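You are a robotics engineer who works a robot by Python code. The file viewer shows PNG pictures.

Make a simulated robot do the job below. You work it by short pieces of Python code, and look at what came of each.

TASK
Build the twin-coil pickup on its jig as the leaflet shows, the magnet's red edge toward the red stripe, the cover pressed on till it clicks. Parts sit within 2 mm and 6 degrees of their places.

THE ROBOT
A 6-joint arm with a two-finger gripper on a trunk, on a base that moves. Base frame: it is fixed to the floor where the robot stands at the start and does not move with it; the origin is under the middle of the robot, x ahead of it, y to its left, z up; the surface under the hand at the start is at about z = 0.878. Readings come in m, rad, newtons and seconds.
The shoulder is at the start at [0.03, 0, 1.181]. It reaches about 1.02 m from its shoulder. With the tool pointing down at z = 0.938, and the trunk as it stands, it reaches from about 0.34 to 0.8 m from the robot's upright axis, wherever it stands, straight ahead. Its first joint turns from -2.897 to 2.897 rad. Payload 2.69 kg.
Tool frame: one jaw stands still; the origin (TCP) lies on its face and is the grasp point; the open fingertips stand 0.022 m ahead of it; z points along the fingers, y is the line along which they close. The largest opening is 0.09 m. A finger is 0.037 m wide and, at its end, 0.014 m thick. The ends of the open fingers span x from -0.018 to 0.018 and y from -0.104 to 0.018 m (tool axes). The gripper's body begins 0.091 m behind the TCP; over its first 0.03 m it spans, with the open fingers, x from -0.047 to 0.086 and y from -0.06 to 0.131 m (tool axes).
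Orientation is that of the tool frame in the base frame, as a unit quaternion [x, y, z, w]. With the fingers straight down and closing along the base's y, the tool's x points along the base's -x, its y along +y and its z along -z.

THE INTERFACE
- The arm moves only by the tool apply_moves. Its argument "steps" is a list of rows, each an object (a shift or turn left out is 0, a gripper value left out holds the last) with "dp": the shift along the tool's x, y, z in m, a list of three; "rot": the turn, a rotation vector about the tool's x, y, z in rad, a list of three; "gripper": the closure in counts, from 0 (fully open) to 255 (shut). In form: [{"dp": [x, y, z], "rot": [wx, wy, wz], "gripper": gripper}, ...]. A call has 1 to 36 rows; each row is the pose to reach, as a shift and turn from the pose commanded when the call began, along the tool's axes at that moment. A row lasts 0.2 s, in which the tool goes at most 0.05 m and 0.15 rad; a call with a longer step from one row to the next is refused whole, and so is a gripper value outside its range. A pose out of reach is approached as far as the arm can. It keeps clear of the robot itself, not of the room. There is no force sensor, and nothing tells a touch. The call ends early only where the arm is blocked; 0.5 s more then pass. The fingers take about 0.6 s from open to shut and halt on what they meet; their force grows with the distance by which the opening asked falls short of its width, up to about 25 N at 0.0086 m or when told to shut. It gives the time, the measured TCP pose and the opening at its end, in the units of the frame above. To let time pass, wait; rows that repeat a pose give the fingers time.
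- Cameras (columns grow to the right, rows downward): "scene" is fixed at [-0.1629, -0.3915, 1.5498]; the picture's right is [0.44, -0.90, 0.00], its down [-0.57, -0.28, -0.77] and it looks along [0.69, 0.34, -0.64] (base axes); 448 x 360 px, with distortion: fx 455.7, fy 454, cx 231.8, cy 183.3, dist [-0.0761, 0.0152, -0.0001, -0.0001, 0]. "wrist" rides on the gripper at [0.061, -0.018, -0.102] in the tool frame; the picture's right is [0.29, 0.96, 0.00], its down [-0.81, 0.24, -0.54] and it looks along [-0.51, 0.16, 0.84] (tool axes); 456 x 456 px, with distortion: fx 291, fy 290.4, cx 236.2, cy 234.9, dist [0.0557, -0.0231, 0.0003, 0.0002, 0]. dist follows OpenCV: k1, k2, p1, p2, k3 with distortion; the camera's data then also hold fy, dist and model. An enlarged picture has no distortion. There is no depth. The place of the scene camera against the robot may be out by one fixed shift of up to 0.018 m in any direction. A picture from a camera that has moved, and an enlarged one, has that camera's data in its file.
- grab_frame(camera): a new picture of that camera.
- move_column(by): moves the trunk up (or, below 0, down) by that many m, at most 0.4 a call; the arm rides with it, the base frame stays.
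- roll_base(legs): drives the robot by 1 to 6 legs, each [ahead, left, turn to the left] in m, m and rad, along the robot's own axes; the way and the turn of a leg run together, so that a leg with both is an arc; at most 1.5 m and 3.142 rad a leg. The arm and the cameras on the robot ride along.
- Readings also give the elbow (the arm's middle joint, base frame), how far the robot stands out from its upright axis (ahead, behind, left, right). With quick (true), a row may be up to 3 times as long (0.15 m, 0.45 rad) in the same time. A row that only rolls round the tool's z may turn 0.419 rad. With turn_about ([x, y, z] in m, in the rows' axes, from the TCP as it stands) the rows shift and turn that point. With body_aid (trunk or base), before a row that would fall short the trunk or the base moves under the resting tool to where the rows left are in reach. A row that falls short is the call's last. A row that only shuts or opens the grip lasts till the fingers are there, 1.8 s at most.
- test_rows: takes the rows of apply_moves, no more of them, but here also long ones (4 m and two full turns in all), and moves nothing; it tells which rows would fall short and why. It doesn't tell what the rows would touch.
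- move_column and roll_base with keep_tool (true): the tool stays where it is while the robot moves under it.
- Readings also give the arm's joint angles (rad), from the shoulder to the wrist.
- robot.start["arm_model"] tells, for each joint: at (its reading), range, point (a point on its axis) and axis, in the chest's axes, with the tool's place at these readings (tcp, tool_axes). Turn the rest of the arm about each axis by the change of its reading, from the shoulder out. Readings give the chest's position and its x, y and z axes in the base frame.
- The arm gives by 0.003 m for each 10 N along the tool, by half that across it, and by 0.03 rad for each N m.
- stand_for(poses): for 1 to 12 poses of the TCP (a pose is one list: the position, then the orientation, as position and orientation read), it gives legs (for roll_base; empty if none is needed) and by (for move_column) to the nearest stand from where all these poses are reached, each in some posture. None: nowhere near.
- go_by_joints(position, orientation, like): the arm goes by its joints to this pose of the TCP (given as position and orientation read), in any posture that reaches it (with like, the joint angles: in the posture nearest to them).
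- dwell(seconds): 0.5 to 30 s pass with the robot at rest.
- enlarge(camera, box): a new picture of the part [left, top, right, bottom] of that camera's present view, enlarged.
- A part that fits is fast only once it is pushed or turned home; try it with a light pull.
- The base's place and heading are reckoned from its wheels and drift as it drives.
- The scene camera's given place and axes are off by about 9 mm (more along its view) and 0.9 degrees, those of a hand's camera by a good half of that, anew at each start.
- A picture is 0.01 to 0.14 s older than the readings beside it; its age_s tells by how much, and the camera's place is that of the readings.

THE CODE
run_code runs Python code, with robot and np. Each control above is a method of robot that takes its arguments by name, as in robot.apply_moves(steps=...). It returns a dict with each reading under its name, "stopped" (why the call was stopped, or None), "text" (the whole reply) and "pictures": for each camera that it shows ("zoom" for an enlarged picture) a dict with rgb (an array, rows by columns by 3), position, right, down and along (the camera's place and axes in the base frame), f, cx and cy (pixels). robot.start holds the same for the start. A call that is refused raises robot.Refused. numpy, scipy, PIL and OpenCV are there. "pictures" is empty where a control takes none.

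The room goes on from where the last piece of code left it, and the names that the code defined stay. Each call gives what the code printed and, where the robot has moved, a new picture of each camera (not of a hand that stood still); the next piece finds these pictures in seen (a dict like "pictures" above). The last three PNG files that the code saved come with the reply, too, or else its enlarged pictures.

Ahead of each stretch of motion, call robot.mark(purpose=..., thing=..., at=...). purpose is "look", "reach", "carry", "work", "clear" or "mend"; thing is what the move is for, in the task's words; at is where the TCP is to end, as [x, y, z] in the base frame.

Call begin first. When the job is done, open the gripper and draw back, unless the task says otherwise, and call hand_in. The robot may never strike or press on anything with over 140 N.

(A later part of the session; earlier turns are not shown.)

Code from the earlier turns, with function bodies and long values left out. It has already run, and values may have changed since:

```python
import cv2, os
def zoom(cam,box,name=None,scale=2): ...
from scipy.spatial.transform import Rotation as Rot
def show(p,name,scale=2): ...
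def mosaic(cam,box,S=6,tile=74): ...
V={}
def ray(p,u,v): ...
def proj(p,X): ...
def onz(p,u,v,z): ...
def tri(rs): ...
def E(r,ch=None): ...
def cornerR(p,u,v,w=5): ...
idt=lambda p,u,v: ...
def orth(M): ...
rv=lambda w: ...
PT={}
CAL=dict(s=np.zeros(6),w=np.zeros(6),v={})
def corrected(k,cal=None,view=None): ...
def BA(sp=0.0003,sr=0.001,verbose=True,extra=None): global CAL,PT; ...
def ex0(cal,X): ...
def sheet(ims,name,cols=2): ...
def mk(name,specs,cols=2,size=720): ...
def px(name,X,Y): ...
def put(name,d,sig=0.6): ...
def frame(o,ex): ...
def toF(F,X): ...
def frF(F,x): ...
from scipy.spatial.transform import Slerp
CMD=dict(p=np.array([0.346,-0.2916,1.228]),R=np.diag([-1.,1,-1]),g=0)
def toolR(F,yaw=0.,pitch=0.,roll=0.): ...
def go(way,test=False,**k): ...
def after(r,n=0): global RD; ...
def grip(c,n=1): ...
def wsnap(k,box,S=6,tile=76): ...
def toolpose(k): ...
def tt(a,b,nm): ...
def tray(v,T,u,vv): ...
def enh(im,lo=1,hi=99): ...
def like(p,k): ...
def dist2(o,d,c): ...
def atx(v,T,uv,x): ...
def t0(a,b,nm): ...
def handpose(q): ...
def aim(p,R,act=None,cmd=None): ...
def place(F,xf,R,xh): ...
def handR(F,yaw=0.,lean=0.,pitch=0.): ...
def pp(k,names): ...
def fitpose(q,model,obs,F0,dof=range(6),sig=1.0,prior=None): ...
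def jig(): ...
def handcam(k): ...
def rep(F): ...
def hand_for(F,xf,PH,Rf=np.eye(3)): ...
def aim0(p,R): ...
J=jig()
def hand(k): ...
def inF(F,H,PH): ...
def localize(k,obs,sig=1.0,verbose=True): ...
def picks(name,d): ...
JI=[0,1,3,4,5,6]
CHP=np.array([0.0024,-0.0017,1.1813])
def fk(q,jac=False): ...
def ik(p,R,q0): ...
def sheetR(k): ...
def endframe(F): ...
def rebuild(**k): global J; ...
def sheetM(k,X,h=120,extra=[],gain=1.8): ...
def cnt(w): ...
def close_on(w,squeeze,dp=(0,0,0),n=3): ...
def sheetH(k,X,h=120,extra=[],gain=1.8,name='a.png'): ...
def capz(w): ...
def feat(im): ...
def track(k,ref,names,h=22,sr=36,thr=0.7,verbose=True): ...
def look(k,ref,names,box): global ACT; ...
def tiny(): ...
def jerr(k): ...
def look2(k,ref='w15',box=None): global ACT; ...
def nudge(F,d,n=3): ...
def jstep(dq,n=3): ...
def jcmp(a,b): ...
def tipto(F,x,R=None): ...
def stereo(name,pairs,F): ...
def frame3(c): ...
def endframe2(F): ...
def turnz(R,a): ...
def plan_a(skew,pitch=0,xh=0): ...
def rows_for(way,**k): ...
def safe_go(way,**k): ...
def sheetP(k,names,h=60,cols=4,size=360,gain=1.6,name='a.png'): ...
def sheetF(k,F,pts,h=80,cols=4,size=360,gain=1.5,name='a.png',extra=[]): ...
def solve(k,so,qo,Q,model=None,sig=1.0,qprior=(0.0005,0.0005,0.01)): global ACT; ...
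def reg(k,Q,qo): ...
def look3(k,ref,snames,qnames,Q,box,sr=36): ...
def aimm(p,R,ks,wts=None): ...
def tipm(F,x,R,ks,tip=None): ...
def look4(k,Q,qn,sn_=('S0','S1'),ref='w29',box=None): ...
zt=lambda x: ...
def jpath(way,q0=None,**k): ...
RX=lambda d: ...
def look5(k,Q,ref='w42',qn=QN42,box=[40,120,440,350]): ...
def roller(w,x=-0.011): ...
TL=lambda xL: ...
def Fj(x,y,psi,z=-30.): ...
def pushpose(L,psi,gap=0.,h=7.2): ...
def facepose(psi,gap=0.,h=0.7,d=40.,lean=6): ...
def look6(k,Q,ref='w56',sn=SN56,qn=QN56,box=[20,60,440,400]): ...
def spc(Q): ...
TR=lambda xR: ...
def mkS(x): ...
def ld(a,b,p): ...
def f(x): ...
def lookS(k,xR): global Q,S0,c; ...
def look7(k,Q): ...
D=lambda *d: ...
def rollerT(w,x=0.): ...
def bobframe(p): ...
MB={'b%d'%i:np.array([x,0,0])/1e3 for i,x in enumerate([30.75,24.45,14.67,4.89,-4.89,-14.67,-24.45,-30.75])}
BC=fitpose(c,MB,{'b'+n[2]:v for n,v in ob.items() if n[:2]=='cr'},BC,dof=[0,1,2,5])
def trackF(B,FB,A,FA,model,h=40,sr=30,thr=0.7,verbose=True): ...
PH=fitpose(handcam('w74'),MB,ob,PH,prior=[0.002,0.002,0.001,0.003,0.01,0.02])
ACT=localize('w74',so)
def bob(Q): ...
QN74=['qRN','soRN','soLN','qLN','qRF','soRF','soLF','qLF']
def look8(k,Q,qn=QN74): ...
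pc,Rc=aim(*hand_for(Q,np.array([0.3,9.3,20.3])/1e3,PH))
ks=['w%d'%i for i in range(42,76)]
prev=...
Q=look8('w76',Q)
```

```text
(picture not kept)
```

```python
nudge(Q,[0.2,0.2,-3.6],n=3)
Q=look8('w77',Q); ob=trackF(handcam('w77'),PH,corrected('w71'),BC,MB,verbose=False)
PH=fitpose(handcam('w77'),MB,ob,PH,prior=[0.002,0.002,0.001,0.003,0.01,0.02]); bob(Q)
mk('a.png',[('w77',780,850,620,None,1.4)],cols=1,size=1100)
```

```text
rows 5 t 153.1 stopped None pos [0.4843, -0.1298, 0.9478] pos-cmd mm [-0.9  0.4 -0.1] rot mrad [-7.9  1.8  3.4] width 0.0675
solve [-0.68 -0.53  0.63  0.38  0.16  1.05  0.04 -0.06 -1.06] {'st0': 0.3, 'st1': 0.4, 'st2': 0.0, 'st3': 0.2, 'B2': 0.2, 'B5': 0.3, 'cv0': 0.1, 'cv6': 0.1, 'qRN': 0.4, 'soRN': 0.5, 'soLN': 0.6, 'qLN': 0.0, 'qRF': 0.2, 'soRF': 0.1, 'soLF': 0.3, 'qLF': 0.1}
w77 hand-cmd mm [-0.23  1.82 -0.27] mrad [-6.   2.3  0.4]
fit rms px 0.17 delta [ 0.    0.    0.01  0.   -0.36  0.12]
part at mm [-0.11  8.93 17.85] deg [-0.13  0.14  0.  ]
holes at the bottom [[30.61, 8.9, 6.68], [-30.89, 8.9, 6.83]] plate [-0.12  0.11  0.1 ]
at 153 s; pictures: scene, wrist, a.png
```

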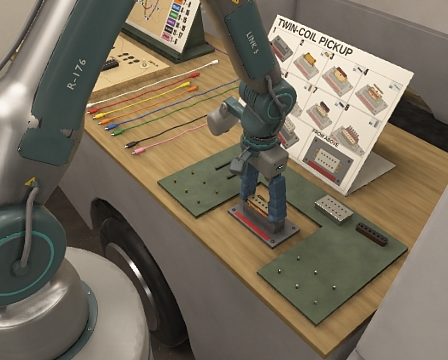

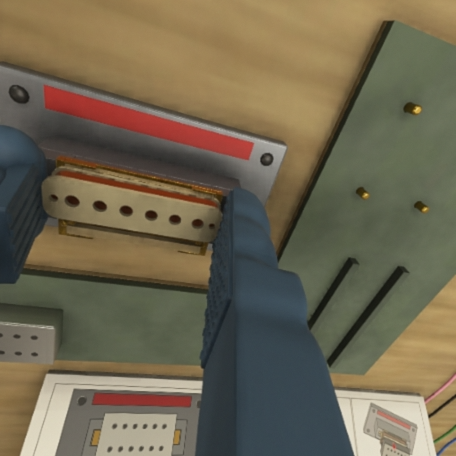

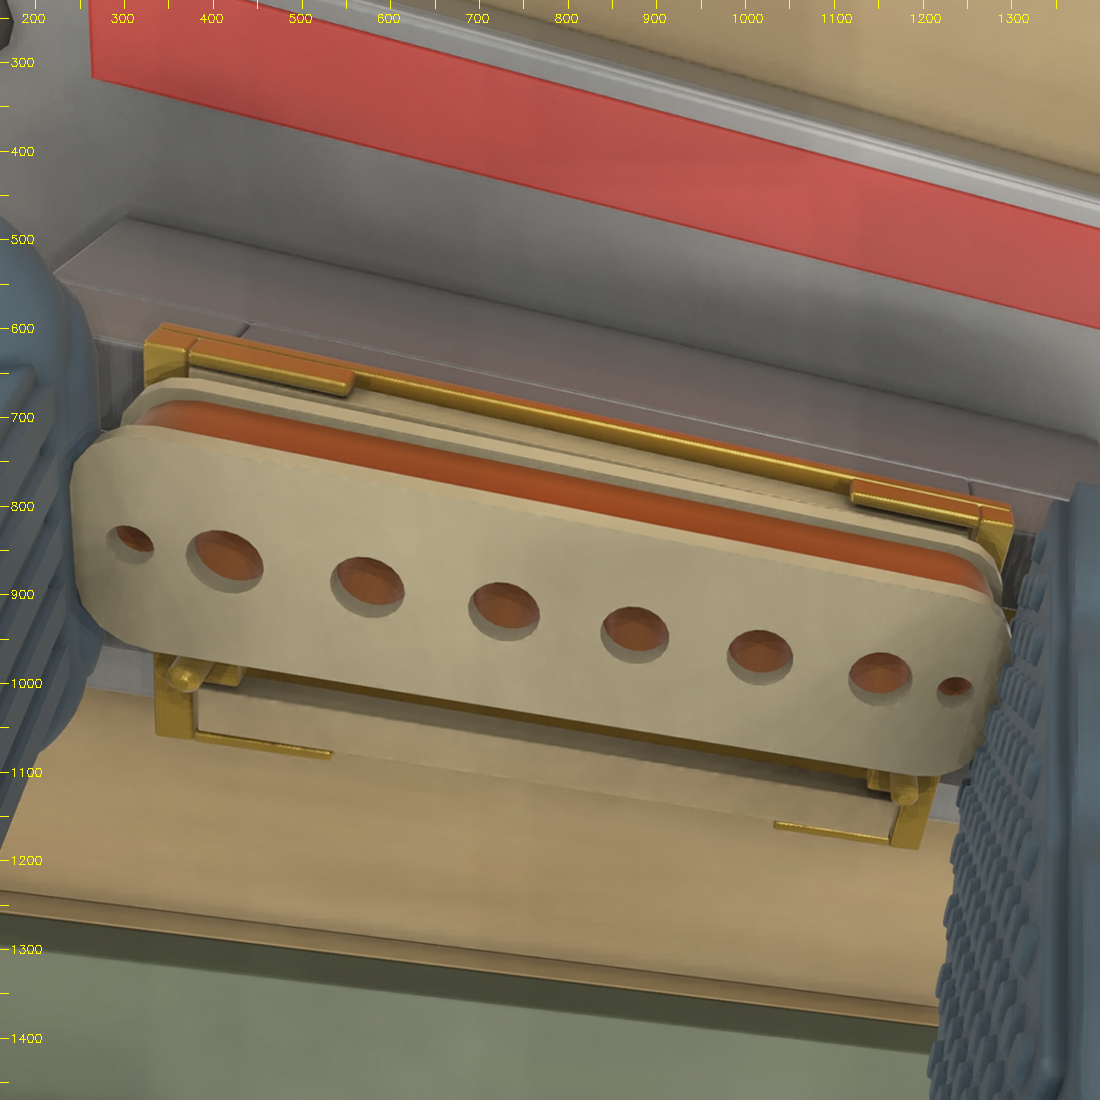

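```python
nudge(Q,[0.1,0.1,-2.6],n=3)
Q=look8('w78',Q); ob=trackF(handcam('w78'),PH,corrected('w71'),BC,MB,verbose=False)
PH=fitpose(handcam('w78'),MB,ob,PH,prior=[0.002,0.002,0.001,0.003,0.01,0.02]); bob(Q)
mk('a.png',[('w78',780,850,620,None,1.4)],cols=1,size=1100)
```

```text
rows 3 t 154.0 stopped None pos [0.4852, -0.1281, 0.945] pos-cmd mm [ 0.1  2.  -0.3] rot mrad [-7.9  1.8  3.4] width 0.0675
solve [ 0.66 -0.49 -0.87 -1.22  0.17 -0.91 -0.02 -0.04 -1.07] {'st0': 0.1, 'st1': 0.2, 'st2': 0.2, 'st3': 0.1, 'B2': 0.2, 'B5': 0.5, 'cv0': 0.1, 'cv6': 0.1, 'qRN': 0.9, 'qLN': 0.9, 'qRF': 0.8, 'soRF': 0.1, 'soLF': 0.4, 'qLF': 0.6}
w78 hand-cmd mm [-0.63  1.83 -0.24] mrad [-5.3  0.3  0.9]
fit rms px 0.17 delta [-0.    0.    0.01  0.   -0.45  0.26]
part at mm [-0.15  9.41 15.25] deg [-0.22  0.03  0.11]
holes at the bottom [[30.6, 9.43, 4.13], [-30.9, 9.31, 4.16]] plate [-0.14  0.07  0.1 ]
at 154 s; pictures: scene, wrist, a.png
```

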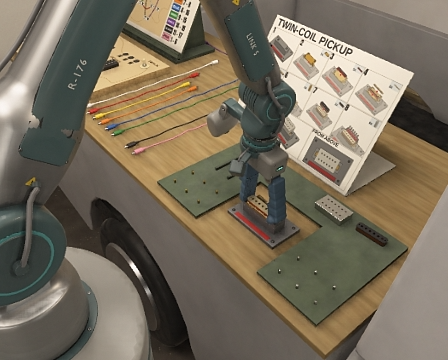

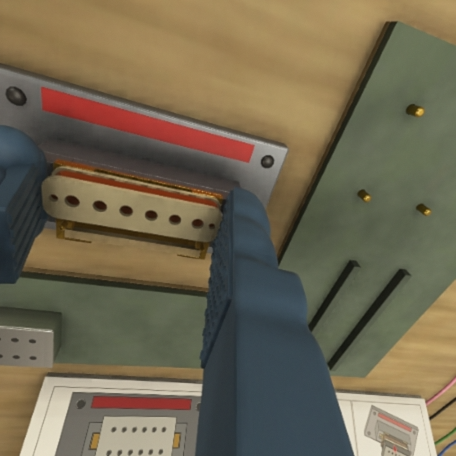

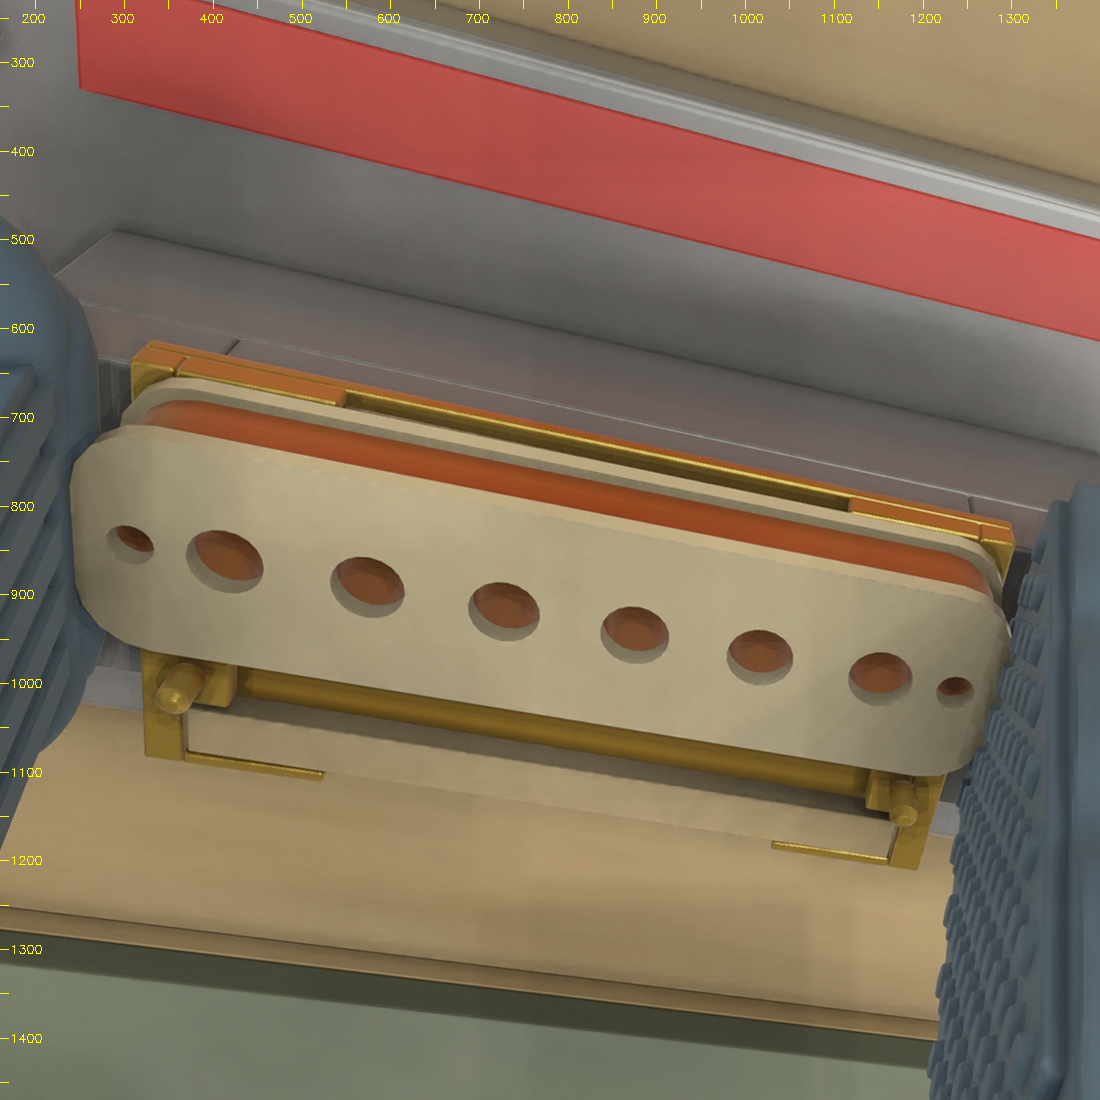

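```python
robot.mark(purpose='clear',thing='cream bobbin',at=[float(x) for x in CMD['p']])
grip(cnt(0.076))
Q=look8('w79',Q)
B0_=(frF(Q,np.array([0,9.15,15.4])/1e3),Q[1])
ob=trackF(corrected('w79'),B0_,corrected('w71'),BC,MB)
BS=fitpose(corrected('w79'),MB,ob,B0_,prior=[0.002,0.002,0.001,0.003,0.01,0.02]); print(toF(Q,BS[0])*1e3,toF(J,BS[0])*1e3)
c=corrected('w79')
mk('a.png',[('w79',*(proj(c,PT[n]-[0,0,0.003])),70,None,1.6) for n in ('B5','B2')],cols=2,size=700)
zoom('scene',[200,90,310,180],'b.png',2)
```

```text
rows 1 t 154.7 stopped None pos [0.4856, -0.1282, 0.9445] pos-cmd mm [ 0.5  1.9 -0.8] rot mrad [4.7 3.2 3.9] width 0.0747
solve [-0.94 -0.49 -0.12 -0.78 -0.57 -0.22 -0.18  0.26  1.79] {'st0': 0.1, 'st1': 0.2, 'st2': 0.2, 'st3': 0.2, 'B2': 0.1, 'B5': 0.3, 'cv0': 0.2, 'cv6': 0.0, 'qRN': 0.6, 'qLN': 0.1, 'qRF': 0.4, 'soRF': 0.9, 'soLF': 0.5, 'qLF': 0.4}
w79 hand-cmd mm [-0.4   1.95 -0.72] mrad [2.5 6.2 1.3]
ncc {'b0': 0.91, 'b1': 0.78, 'b2': 0.95, 'b3': 0.95, 'b4': 0.94, 'b5': 0.86, 'b6': 0.86, 'b7': 0.94}
fit rms px 0.18 delta [-0.3   0.12 -0.19 -0.   -0.99 -0.95]
[-0.3014  9.2729 15.2088] [-0.6346  9.6009 15.3088]
at 155 s; pictures: scene, wrist, a.png, b.png
```

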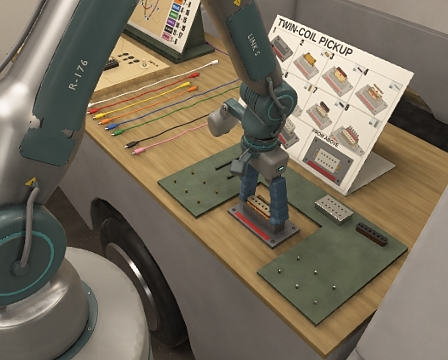

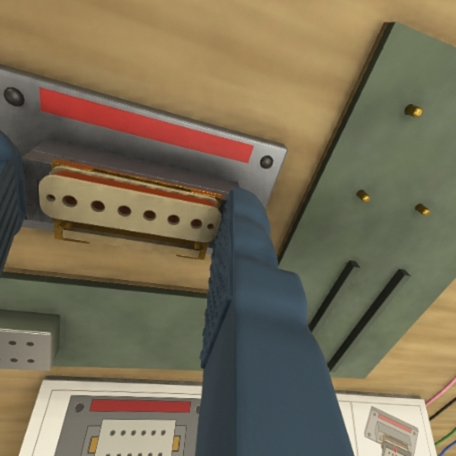

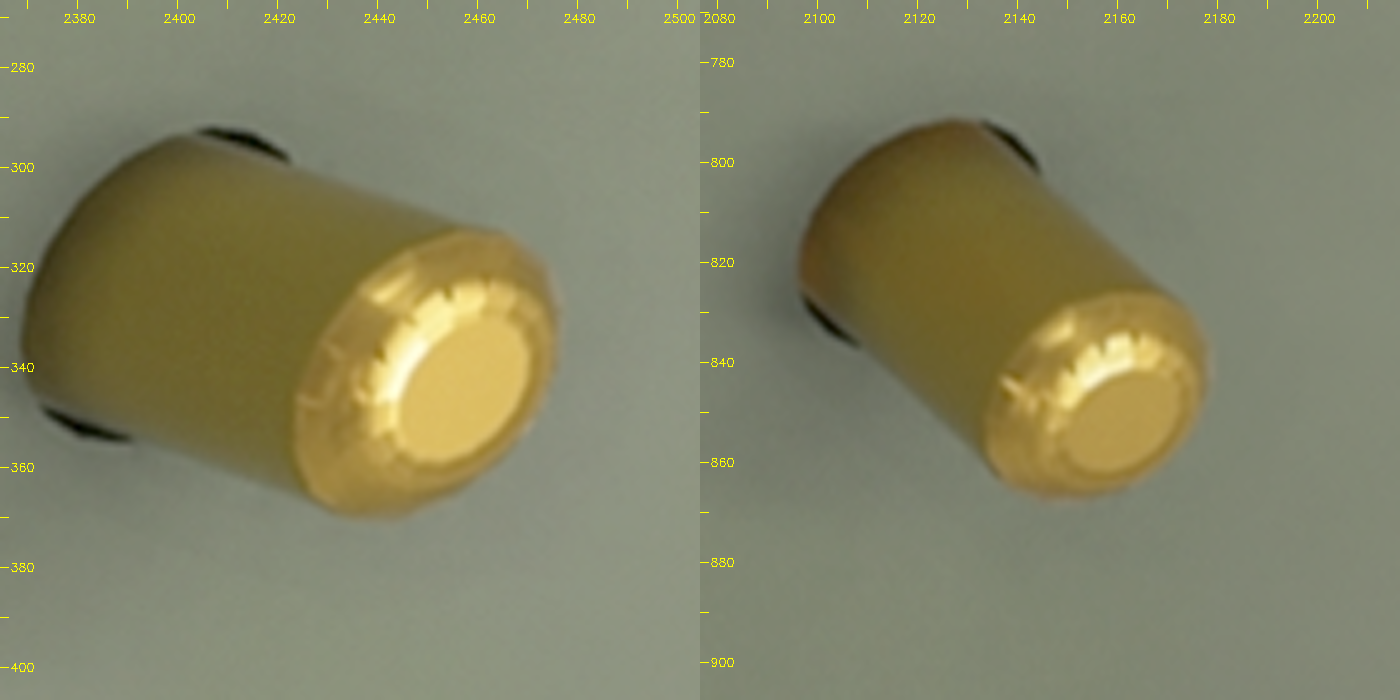

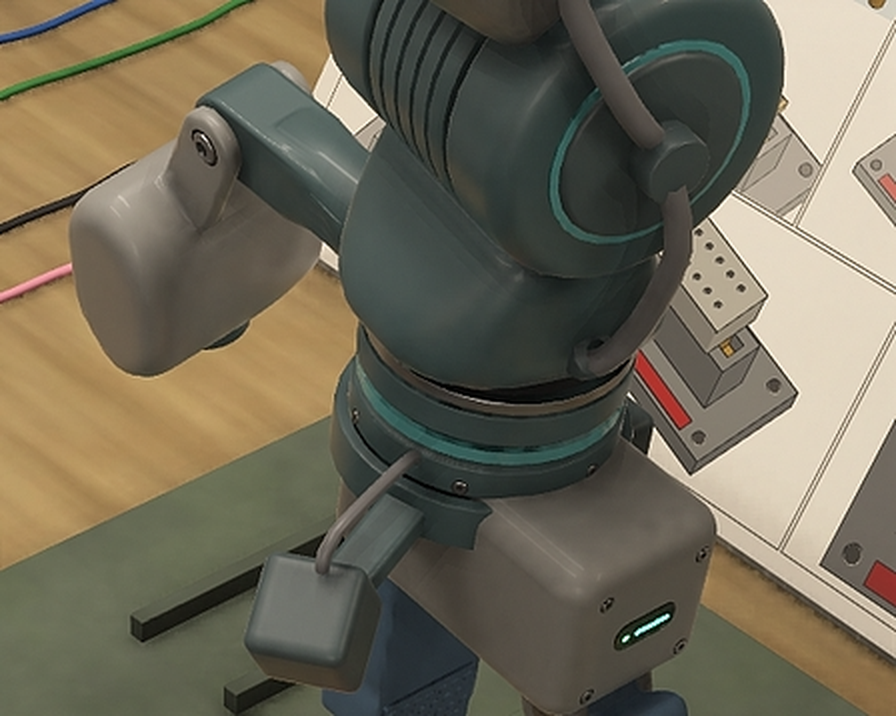

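```python
pk=picks('a.png',dict(a=(296,164),b=(135,442),c=(470,228),d=(315,505),e=(1040,178),f=(862,349)))
for (m,n,nm) in (('a','b','B5'),('e','f','B2')):
    ds=[]
    for q in (m,n):
        o,d=ray(c,*pk[q]); w=np.cross(d,[0,0,1.]); w/=np.linalg.norm(w); ds.append(w@(PT[nm]-o)*1e3)
    print(nm,ds,abs(ds[0]-ds[1]))
V['s7']=mosaic('scene',[195,70,310,225],4,110)
sc=corrected('s7'); im=V['s7']['rgb'].copy()
def line(a,b,col):
    u=proj(sc,frF(ACT,np.array([a,b])/1e3)); cv2.line(im,tuple(int(x) for x in u[0]),tuple(int(x) for x in u[1]),col,1,cv2.LINE_AA)
def box(x,y,z,col):
    for i in x:
        for j in y: line((i,j,z[0]),(i,j,z[1]),col)
    for i in x:
        for k in z: line((i,y[0],k),(i,y[1],k),col)
    for j in y:
        for k in z: line((x[0],j,k),(x[1],j,k),col)
box((-25,25),(-60,25),(-91,-145),(255,255,0)); box((-47,47),(85,131),(-100,-150),(0,255,255)); box((-18,18),(0,18),(19.5,-85),(255,0,255))
for z,r in ((-155,42),(-238,50)):
    t=np.linspace(0,2*np.pi,40)
    for a,b in zip(t[:-1],t[1:]): line((r*np.cos(a),r*np.sin(a),z),(r*np.cos(b),r*np.sin(b),z),(255,100,100))
show(im,'b.png',2)
```

```text
B5 [np.float64(2.4610981751067373), np.float64(-2.3973964784207284)] 4.858494653527465
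B2 [np.float64(2.309053232122792), np.float64(-2.4669191002917246)] 4.775972332414517
at 155 s; pictures: b.png
```

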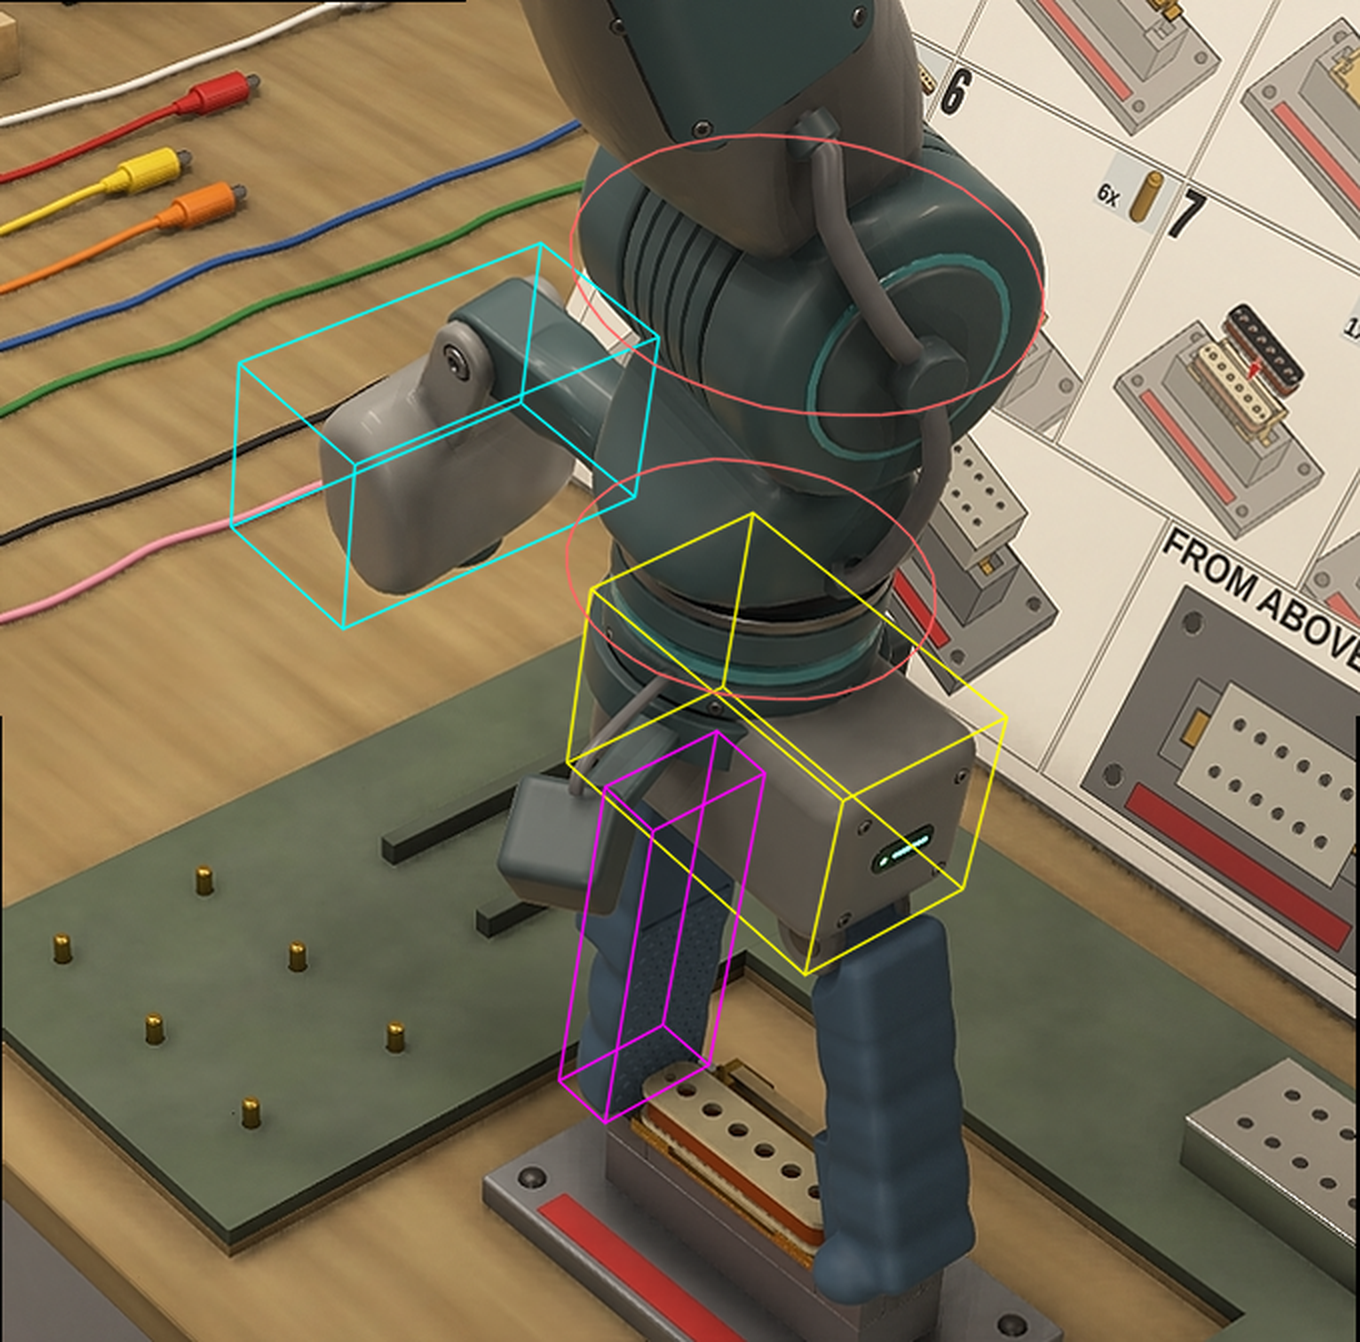

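```python
PINH=np.array([-0.0115,-0.0021,0.0026])   # where the pin's top part sits in the hand
def pinR(phi,p=78,r=2): return handR(J,yaw=np.radians(phi),pitch=np.radians(p),lean=r)
q0=np.array(RD['joint angles'])[JI]; print(RD['chest position'],CHP,RD['stands out'],RD['trunk travel left (down, up)'])
def track_to(p,R,q,n=40):
    p0,R0=fk(q); sl=Slerp([0,1],Rot.from_matrix([R0,R])); qs=[]
    for t in np.linspace(0,1,n)[1:]: q=ik(p0+(p-p0)*t,sl(t).as_matrix(),q); qs.append(q)
    return np.array(qs)
T={'jigL':(24,9,20),'jigR':(-24,9,20),'B3':(215,75,-22),'B0':(215,25,-22),'B5':(125,75,-22),'B2':(125,25,-22),'S0':(-125,25,-22),'S3':(-125,75,-22),'S2':(-215,25,-22),'S5':(-215,75,-22)}
for phi in (0,20,40,60,90,120):
    R=pinR(phi); q=track_to(frF(J,np.array([60,30,60])/1e3),handR(J,yaw=np.radians(phi-60),pitch=np.radians(35)),q0)[-1]
    q=track_to(frF(J,np.array([60,30,60])/1e3),R,q)[-1]
    print('phi',phi)
    for n,x in T.items():
        p=place(J,np.array(x)/1e3,R,PINH); qq=track_to(p,R,q,12)[-1]; print('  ',n,qq.round(2),'wrist',(p-R[:,2]*0.238).round(2))
tiny()
```

```text
[0.0029, -0.0013, 1.1799] [ 0.0024 -0.0017  1.1813] [0.588, 0.27, 0.27, 0.27] [-0.25, 0.29]
phi 0
   jigL [-0.13  1.1   1.66 -0.95  1.58 -0.33] wrist [0.58 0.07 1.  ]
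   jigR [-0.06  1.07  1.74 -1.02  1.53 -0.29] wrist [0.56 0.03 1.  ]
   B3 [-0.45  1.29  1.29 -0.67  1.8  -0.35] wrist [0.6  0.28 0.96]
   B0 [-0.39  1.36  1.12 -0.74  1.86 -0.44] wrist [0.65 0.25 0.96]
   B5 [-0.35  1.2   1.57 -0.75  1.64 -0.27] wrist [0.56 0.19 0.96]
   B2 [-0.29  1.25  1.42 -0.81  1.69 -0.35] wrist [0.61 0.17 0.96]
   S0 [ 0.12  1.12  1.86 -1.2   1.42 -0.16] wrist [ 0.51 -0.06  0.96]
   S3 [ 0.08  1.1   2.01 -1.19  1.37 -0.04] wrist [ 0.46 -0.04  0.96]
   S2 [ 0.3   1.11  1.92 -1.4   1.38 -0.12] wrist [ 0.47 -0.14  0.96]
   S5 [ 0.29  1.09  2.07 -1.41  1.36  0.01] wrist [ 0.42 -0.12  0.96]
phi 20
   jigL [-0.2   1.02  1.91 -1.23  1.43 -0.21] wrist [0.5 0.1 1. ]
   jigR [-0.11  1.01  1.99 -1.32  1.4  -0.15] wrist [0.48 0.05 1.  ]
   B3 [-0.54  1.21  1.54 -0.89  1.61 -0.32] wrist [0.52 0.3  0.96]
   B0 [-0.48  1.25  1.42 -0.96  1.63 -0.4 ] wrist [0.57 0.28 0.96]
   B5 [-0.44  1.14  1.79 -0.99  1.48 -0.19] wrist [0.49 0.21 0.96]
   B2 [-0.37  1.17  1.67 -1.06  1.51 -0.27] wrist [0.53 0.19 0.96]
   S0 [ 0.08  1.09  2.1  -1.56  1.36  0.04] wrist [ 0.43 -0.03  0.96]
   S3 [ 0.04  1.09  2.22 -1.54  1.35  0.17] wrist [ 0.38 -0.01  0.96]
   S2 [ 0.31  1.09  2.15 -1.79  1.38  0.09] wrist [ 0.39 -0.12  0.96]
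   S5 [ 0.29  1.1   2.28 -1.8   1.41  0.23] wrist [ 0.35 -0.1   0.96]
phi 40
   jigL [-0.23  0.98  2.15 -1.59  1.36 -0.02] wrist [0.42 0.09 1.  ]
   jigR [-0.12  0.98  2.22 -1.7   1.37  0.05] wrist [0.4  0.05 1.  ]
   B3 [-0.62  1.14  1.79 -1.16  1.44 -0.21] wrist [0.44 0.29 0.96]
   B0 [-0.54  1.16  1.7  -1.23  1.45 -0.28] wrist [0.49 0.27 0.96]
   B5 [-0.51  1.1   2.02 -1.3   1.37 -0.03] wrist [0.4  0.21 0.96]
   B2 [-0.42  1.11  1.92 -1.37  1.38 -0.11] wrist [0.45 0.19 0.96]
   S0 [ 0.12  1.1   2.3  -1.98  1.46  0.24] wrist [ 0.35 -0.04  0.96]
   S3 [ 0.07  1.13  2.41 -1.94  1.5   0.38] wrist [ 0.3  -0.02  0.96]
   S2 [ 0.41  1.11  2.34 -2.25  1.55  0.23] wrist [ 0.31 -0.12  0.96]
   S5 [ 0.41  1.15  2.45 -2.24  1.65  0.35] wrist [ 0.27 -0.1   0.96]
phi 60
   jigL [-0.18  0.98  2.36 -2.02  1.44  0.17] wrist [0.35 0.06 1.  ]
   jigR [-0.04  0.99  2.42 -2.15  1.5   0.22] wrist [0.33 0.01 1.  ]
   B3 [-0.65  1.1   2.03 -1.51  1.36 -0.02] wrist [0.37 0.26 0.96]
   B0 [-0.56  1.11  1.95 -1.59  1.36 -0.09] wrist [0.41 0.24 0.96]
   B5 [-0.53  1.09  2.24 -1.67  1.38  0.18] wrist [0.33 0.18 0.96]
   B2 [-0.42  1.09  2.15 -1.76  1.38  0.09] wrist [0.38 0.16 0.96]
   S0 [ 0.29  1.15  2.45 -2.46  1.72  0.28] wrist [ 0.27 -0.07  0.96]
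   S3 [ 0.26  1.22  2.55 -2.41  1.84  0.41] wrist [ 0.23 -0.05  0.96]
   S2 [ 0.64  1.15  2.44 -2.8   1.79  0.14] wrist [ 0.24 -0.16  0.96]
   S5 [ 0.69  1.21  2.54 -2.84  1.95  0.17] wrist [ 0.19 -0.14  0.96]
phi 90
   jigL [ 0.14  1.03  2.55 -2.83  1.79  0.13] wrist [ 0.27 -0.04  1.  ]
   jigR [ 0.34  1.04  2.57 -3.03  1.83  0.05] wrist [ 0.25 -0.08  1.  ]
   B3 [-0.57  1.11  2.33 -2.15  1.52  0.25] wrist [0.29 0.17 0.96]
   B0 [-0.45  1.09  2.26 -2.26  1.5   0.16] wrist [0.33 0.15 0.96]
   B5 [-0.36  1.17  2.49 -2.33  1.72  0.37] wrist [0.25 0.08 0.96]
   B2 [-0.23  1.13  2.41 -2.46  1.67  0.24] wrist [0.3  0.06 0.96]
   S0 [ 0.78  1.18  2.5  -3.48  1.87 -0.18] wrist [ 0.2  -0.16  0.96]
   S3 [ 0.88  1.25  2.59 -3.6   2.   -0.3 ] wrist [ 0.15 -0.14  0.96]
   S2 [ 1.09  1.13  2.4  -3.76  1.68 -0.23] wrist [ 0.16 -0.25  0.96]
   S5 [ 1.22  1.17  2.48 -3.9   1.73 -0.35] wrist [ 0.11 -0.23  0.96]
phi 120
   jigL [ 0.61  1.01  2.5  -3.81  1.65 -0.24] wrist [ 0.25 -0.15  1.  ]
   jigR [ 0.78  1.    2.47 -3.97  1.58 -0.25] wrist [ 0.23 -0.2   1.  ]
   B3 [-0.2   1.17  2.48 -3.01  1.86  0.06] wrist [0.27 0.05 0.96]
   B0 [-0.1   1.12  2.39 -3.11  1.73  0.  ] wrist [0.31 0.03 0.96]
   B5 [ 0.17  1.23  2.56 -3.4   1.99 -0.16] wrist [ 0.23 -0.03  0.96]
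   B2 [ 0.22  1.15  2.46 -3.43  1.82 -0.14] wrist [ 0.28 -0.06  0.96]
   S0 [ 1.1   1.1   2.31 -4.27  1.47 -0.26] wrist [ 0.17 -0.28  0.96]
   S3 [ 1.21  1.13  2.4  -4.37  1.48 -0.38] wrist [ 0.13 -0.26  0.96]
   S2 [ 1.29  1.09  2.15 -4.48  1.38 -0.11] wrist [ 0.14 -0.37  0.96]
   S5 [ 1.4   1.09  2.23 -4.57  1.38 -0.19] wrist [ 0.09 -0.35  0.96]
at 155 s; pictures: z.png
```

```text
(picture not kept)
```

```python
def corners(x,y,z): return np.array([[i,j,k] for i in x for j in y for k in z])/1e3
ring=lambda r,z: np.array([[r*np.cos(t),r*np.sin(t),z] for t in np.linspace(0,2*np.pi,12,endpoint=False)])/1e3
HB=dict(fixed=corners((-18,18),(0,18),(19.5,-90)),moving=np.r_[corners((-18,18),(-60,-35),(-90,)),corners((-18,18),(-90,-5),(8,))],body=corners((-25,25),(-60,25),(-91,-145)),blob=corners((-47,47),(85,131),(-91,-160)),cam=corners((45,86),(-35,5),(-95,-135)),wrist=np.r_[ring(37,-145),ring(58,-200),ring(58,-285)])
def sweep(way,parts=None,every=2,**k):
    rows,_=rows_for(way,**k)
    for i,r_ in enumerate(rows):
        if i%every and i!=len(rows)-1: continue
        H=(CMD['p']+CMD['R']@r_['dp'],CMD['R']@rv(r_['rot'])); out=[]
        for n,P in HB.items():
            if parts and n not in parts: continue
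            X=(H[0]+P@H[1].T-J[0])@J[1]*1e3; out.append('%s %s'%(n,X[X[:,2].argmin()].round().astype(int).tolist()))
        print(i,' '.join(out))
sc=corrected('s7'); f_=robot.grab_frame(camera='scene')['pictures']['scene']; f_['cam']='scene'; s0=corrected(None,view=f_)
print('pink plug',toF(J,onz(s0,138,151,J[0][2]-0.032))*1e3)
rs=[ray(corrected('w49'),2130,1745),ray(corrected('w50'),2255,1635)]
PHI=35; RP=pinR(PHI)
F_=lambda n: (PT[n],J[1]@rv([0,0,np.radians(PHI)]))
ph=place(F_('B3'),np.array([6,-2.5,16])/1e3,RP,PINH)
pc,Rc=aimm(ph,RP,['w75','w76','w79'])
up=CMD['p']+Q[1]@np.array([2,0,25])/1e3
sl=Slerp([0,1],Rot.from_matrix([CMD['R'],Rc]))
way=[(up,None,None,0.012),(frF(J,np.array([130,45,65])/1e3),sl(0.55).as_matrix(),cnt(0.011)),(pc+[0,0,0.025],sl(0.97).as_matrix()),(pc,Rc,None,0.012)]
jpath(way); sweep(way); go(way,test=True)
print(proj(s0,ph-RP[:,2]*0.238),proj(s0,ph-RP[:,2]*0.238-[0,0,0.06]))
show(f_,'a.png',2)
```

```text
pink plug [376.2636  75.8407 -32.    ]
25 min [-0.61  0.54  1.71 -1.08  0.49 -0.27] max [0.34 1.12 2.07 0.28 1.5  0.12] end [-0.61  1.12  1.74 -1.08  1.49 -0.26] largest step [0.06 0.04 0.03 0.14 0.07 0.08]
0 fixed [34, 26, 14] moving [-57, 26, 14] body [-40, 34, 116] blob [104, 55, 134] cam [-15, 95, 122] wrist [-24, 9, 172]
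2 fixed [35, 26, 31] moving [-55, 26, 31] body [-38, 34, 133] blob [105, 55, 151] cam [-14, 95, 140] wrist [-23, 9, 189]
4 fixed [60, -3, 35] moving [38, -8, 47] body [70, -16, 145] blob [179, -20, 142] cam [39, 49, 154] wrist [49, -36, 198]
6 fixed [74, 8, 35] moving [55, -1, 49] body [104, -9, 140] blob [209, 8, 122] cam [63, 49, 159] wrist [111, -24, 193]
8 fixed [92, 21, 35] moving [77, 8, 51] body [141, 5, 133] blob [237, 43, 100] cam [94, 52, 162] wrist [159, -12, 182]
10 fixed [111, 35, 34] moving [102, 18, 51] body [177, 23, 122] blob [258, 81, 79] cam [128, 59, 162] wrist [205, 8, 167]
12 fixed [128, 48, 34] moving [125, 28, 50] body [209, 44, 110] blob [270, 118, 60] cam [161, 67, 160] wrist [246, 32, 148]
14 fixed [144, 59, 33] moving [148, 38, 48] body [235, 66, 95] blob [273, 154, 44] cam [193, 77, 154] wrist [280, 60, 127]
16 fixed [166, 70, 29] moving [176, 50, 41] body [263, 92, 77] blob [275, 188, 28] cam [229, 91, 142] wrist [313, 92, 101]
18 fixed [187, 80, 22] moving [202, 61, 31] body [285, 117, 57] blob [271, 216, 15] cam [262, 106, 126] wrist [343, 108, 73]
20 fixed [198, 84, 13] moving [217, 69, 19] body [292, 138, 37] blob [254, 235, 6] cam [283, 119, 107] wrist [406, 164, 38]
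22 fixed [197, 84, 1] moving [218, 70, 4] body [286, 147, 19] blob [236, 240, -5] cam [286, 125, 88] wrist [397, 184, 11]
24 fixed [206, 68, -14] moving [264, -1, -12] body [330, 78, 2] blob [255, 202, -19] cam [308, 92, 71] wrist [393, 190, -7]
25 every row is in reach
[ 75.4429 132.7173] [ 80.6912 153.9778]
at 155 s; pictures: scene, wrist, a.png
```

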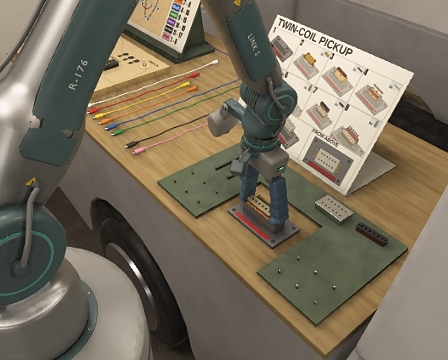

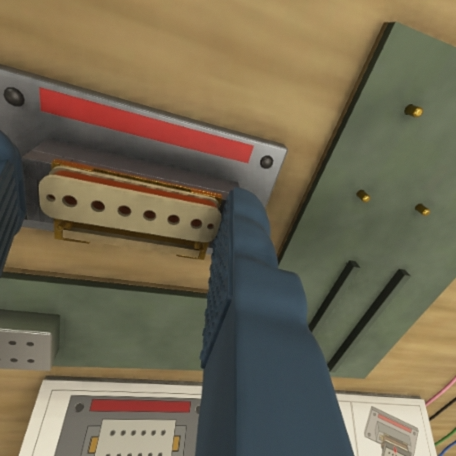

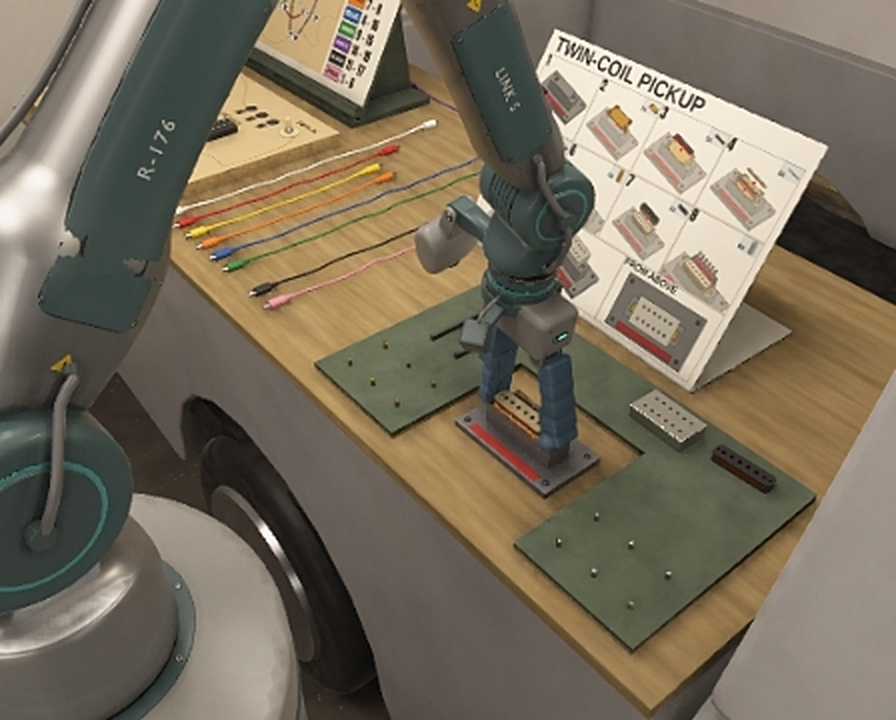

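```python
c50=corrected('w50'); k_=V['w50']['rgb'].shape[1]/2510
off=V['w50']['cx']-V['w49']['cx']; print(off)
foot=onz(c50,1158*2+off,790*2,0.0); print('foot',foot,toF(J,foot))
for z in (0.3,0.6,0.9,1.2): print(z,proj(c50,foot+[0,0,z]).round(),proj(corrected('w49'),foot+[0,0,z]).round())
show(V['w49']['rgb'][1400:,1700:],'b.png',0.8)
tiny()
```

```text
91.83037569600901
foot [-0.7828  1.1662  0.    ] [ 0.6974  1.6944 -0.9194]
0.3 [2625. 1828.] [2445. 1862.]
0.6 [2918. 2164.] [2719. 2188.]
0.9 [3338. 2643.] [3105. 2648.]
1.2 [3986. 3384.] [3690. 3346.]
at 155 s; pictures: b.png, z.png
```

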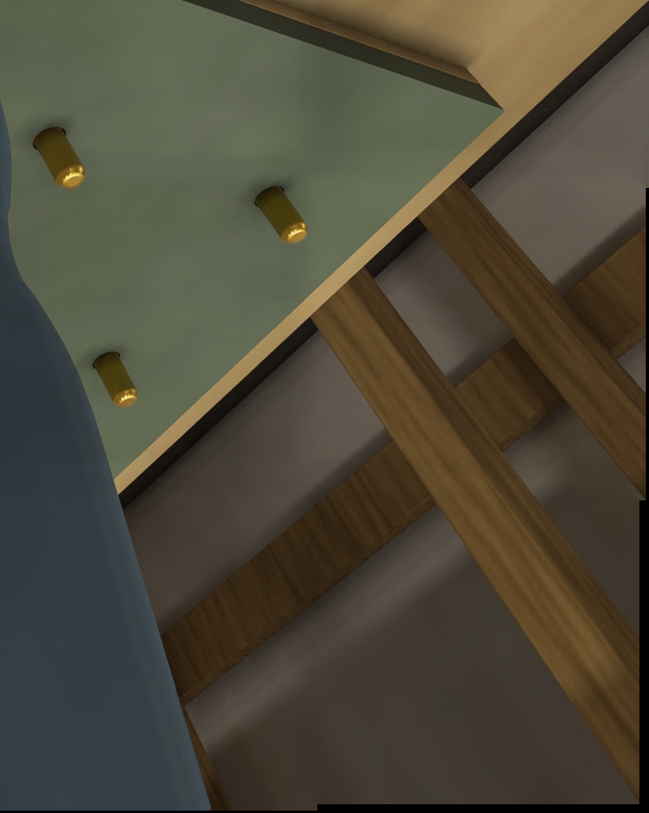

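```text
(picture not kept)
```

```python
ph=place(F_('B3'),np.array([1,2.5,13])/1e3,RP,PINH)
pc,Rc=aimm(ph,RP,['w75','w76','w79'])
way=[(up,None,None,0.012),(frF(J,np.array([130,45,65])/1e3),sl(0.55).as_matrix(),cnt(0.0105)),(pc+[0,0,0.025],sl(0.97).as_matrix()),(pc,Rc,None,0.012)]
robot.mark(purpose='reach',thing='brass pin',at=[float(x) for x in pc])
safe_go(way)
wsnap('p0',[10,10,446,446])
show(V['p0'],'a.png',0.55)
```

```text
rows 25 t 160.9 stopped None pos [0.4937, 0.065, 0.9245] pos-cmd mm [-1.5  1.5  0.9] rot mrad [-1.1  0.4  0.7] width 0.0115
at 161 s; pictures: scene, wrist, a.png
```

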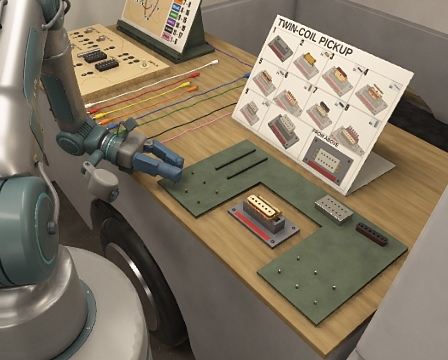

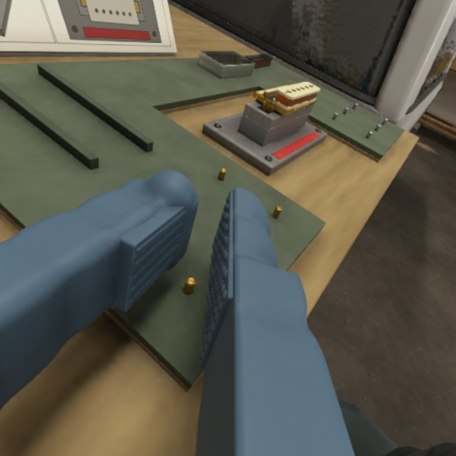

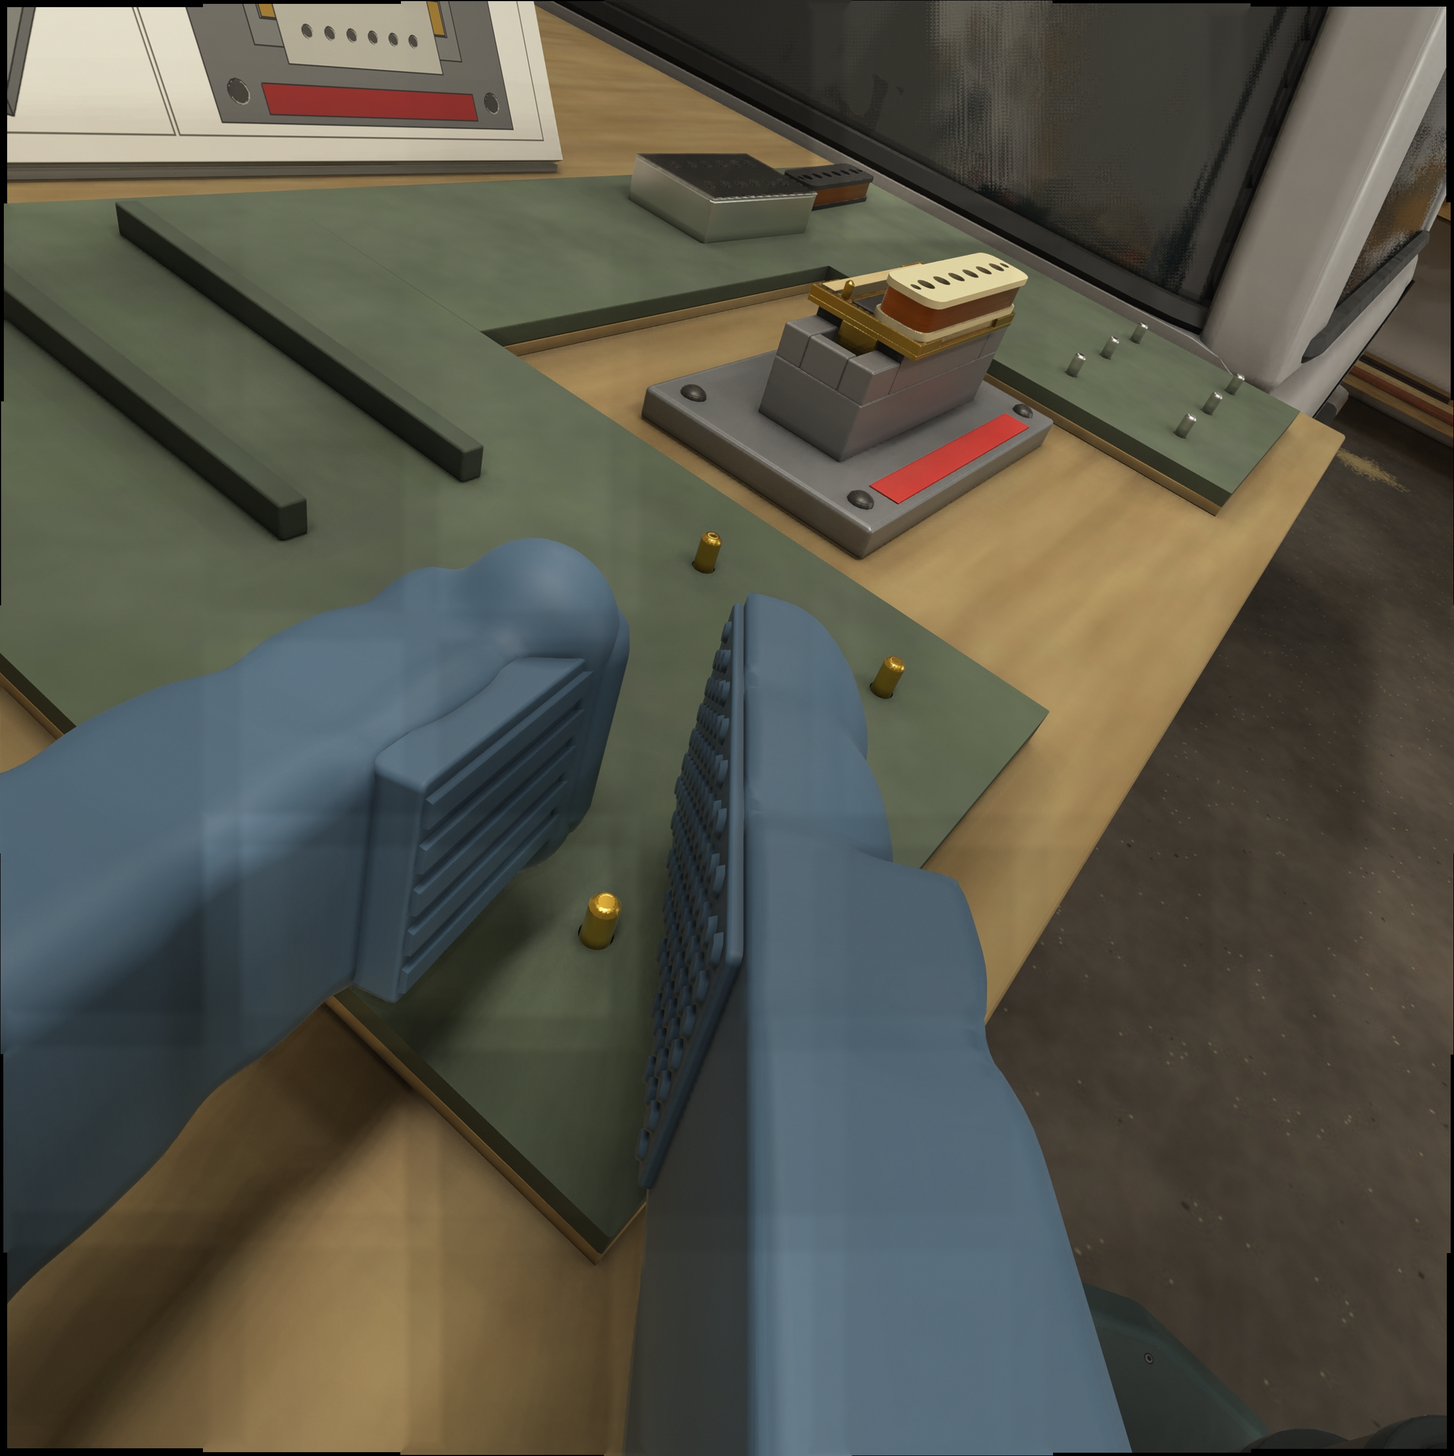

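```python
NP=['m0','m1','m2','m5','m6','st0','st1','st3','raR','jLN','jLF','B2','B5','B3','S0','S3']
c=corrected('p0'); allp=proj(c,np.array([PT[n] for n in NP]))
mk('a.png',[('p0',*proj(c,PT[n]),40,allp,1.3) for n in NP],cols=4,size=400)
```

```text
at 161 s; pictures: a.png
```

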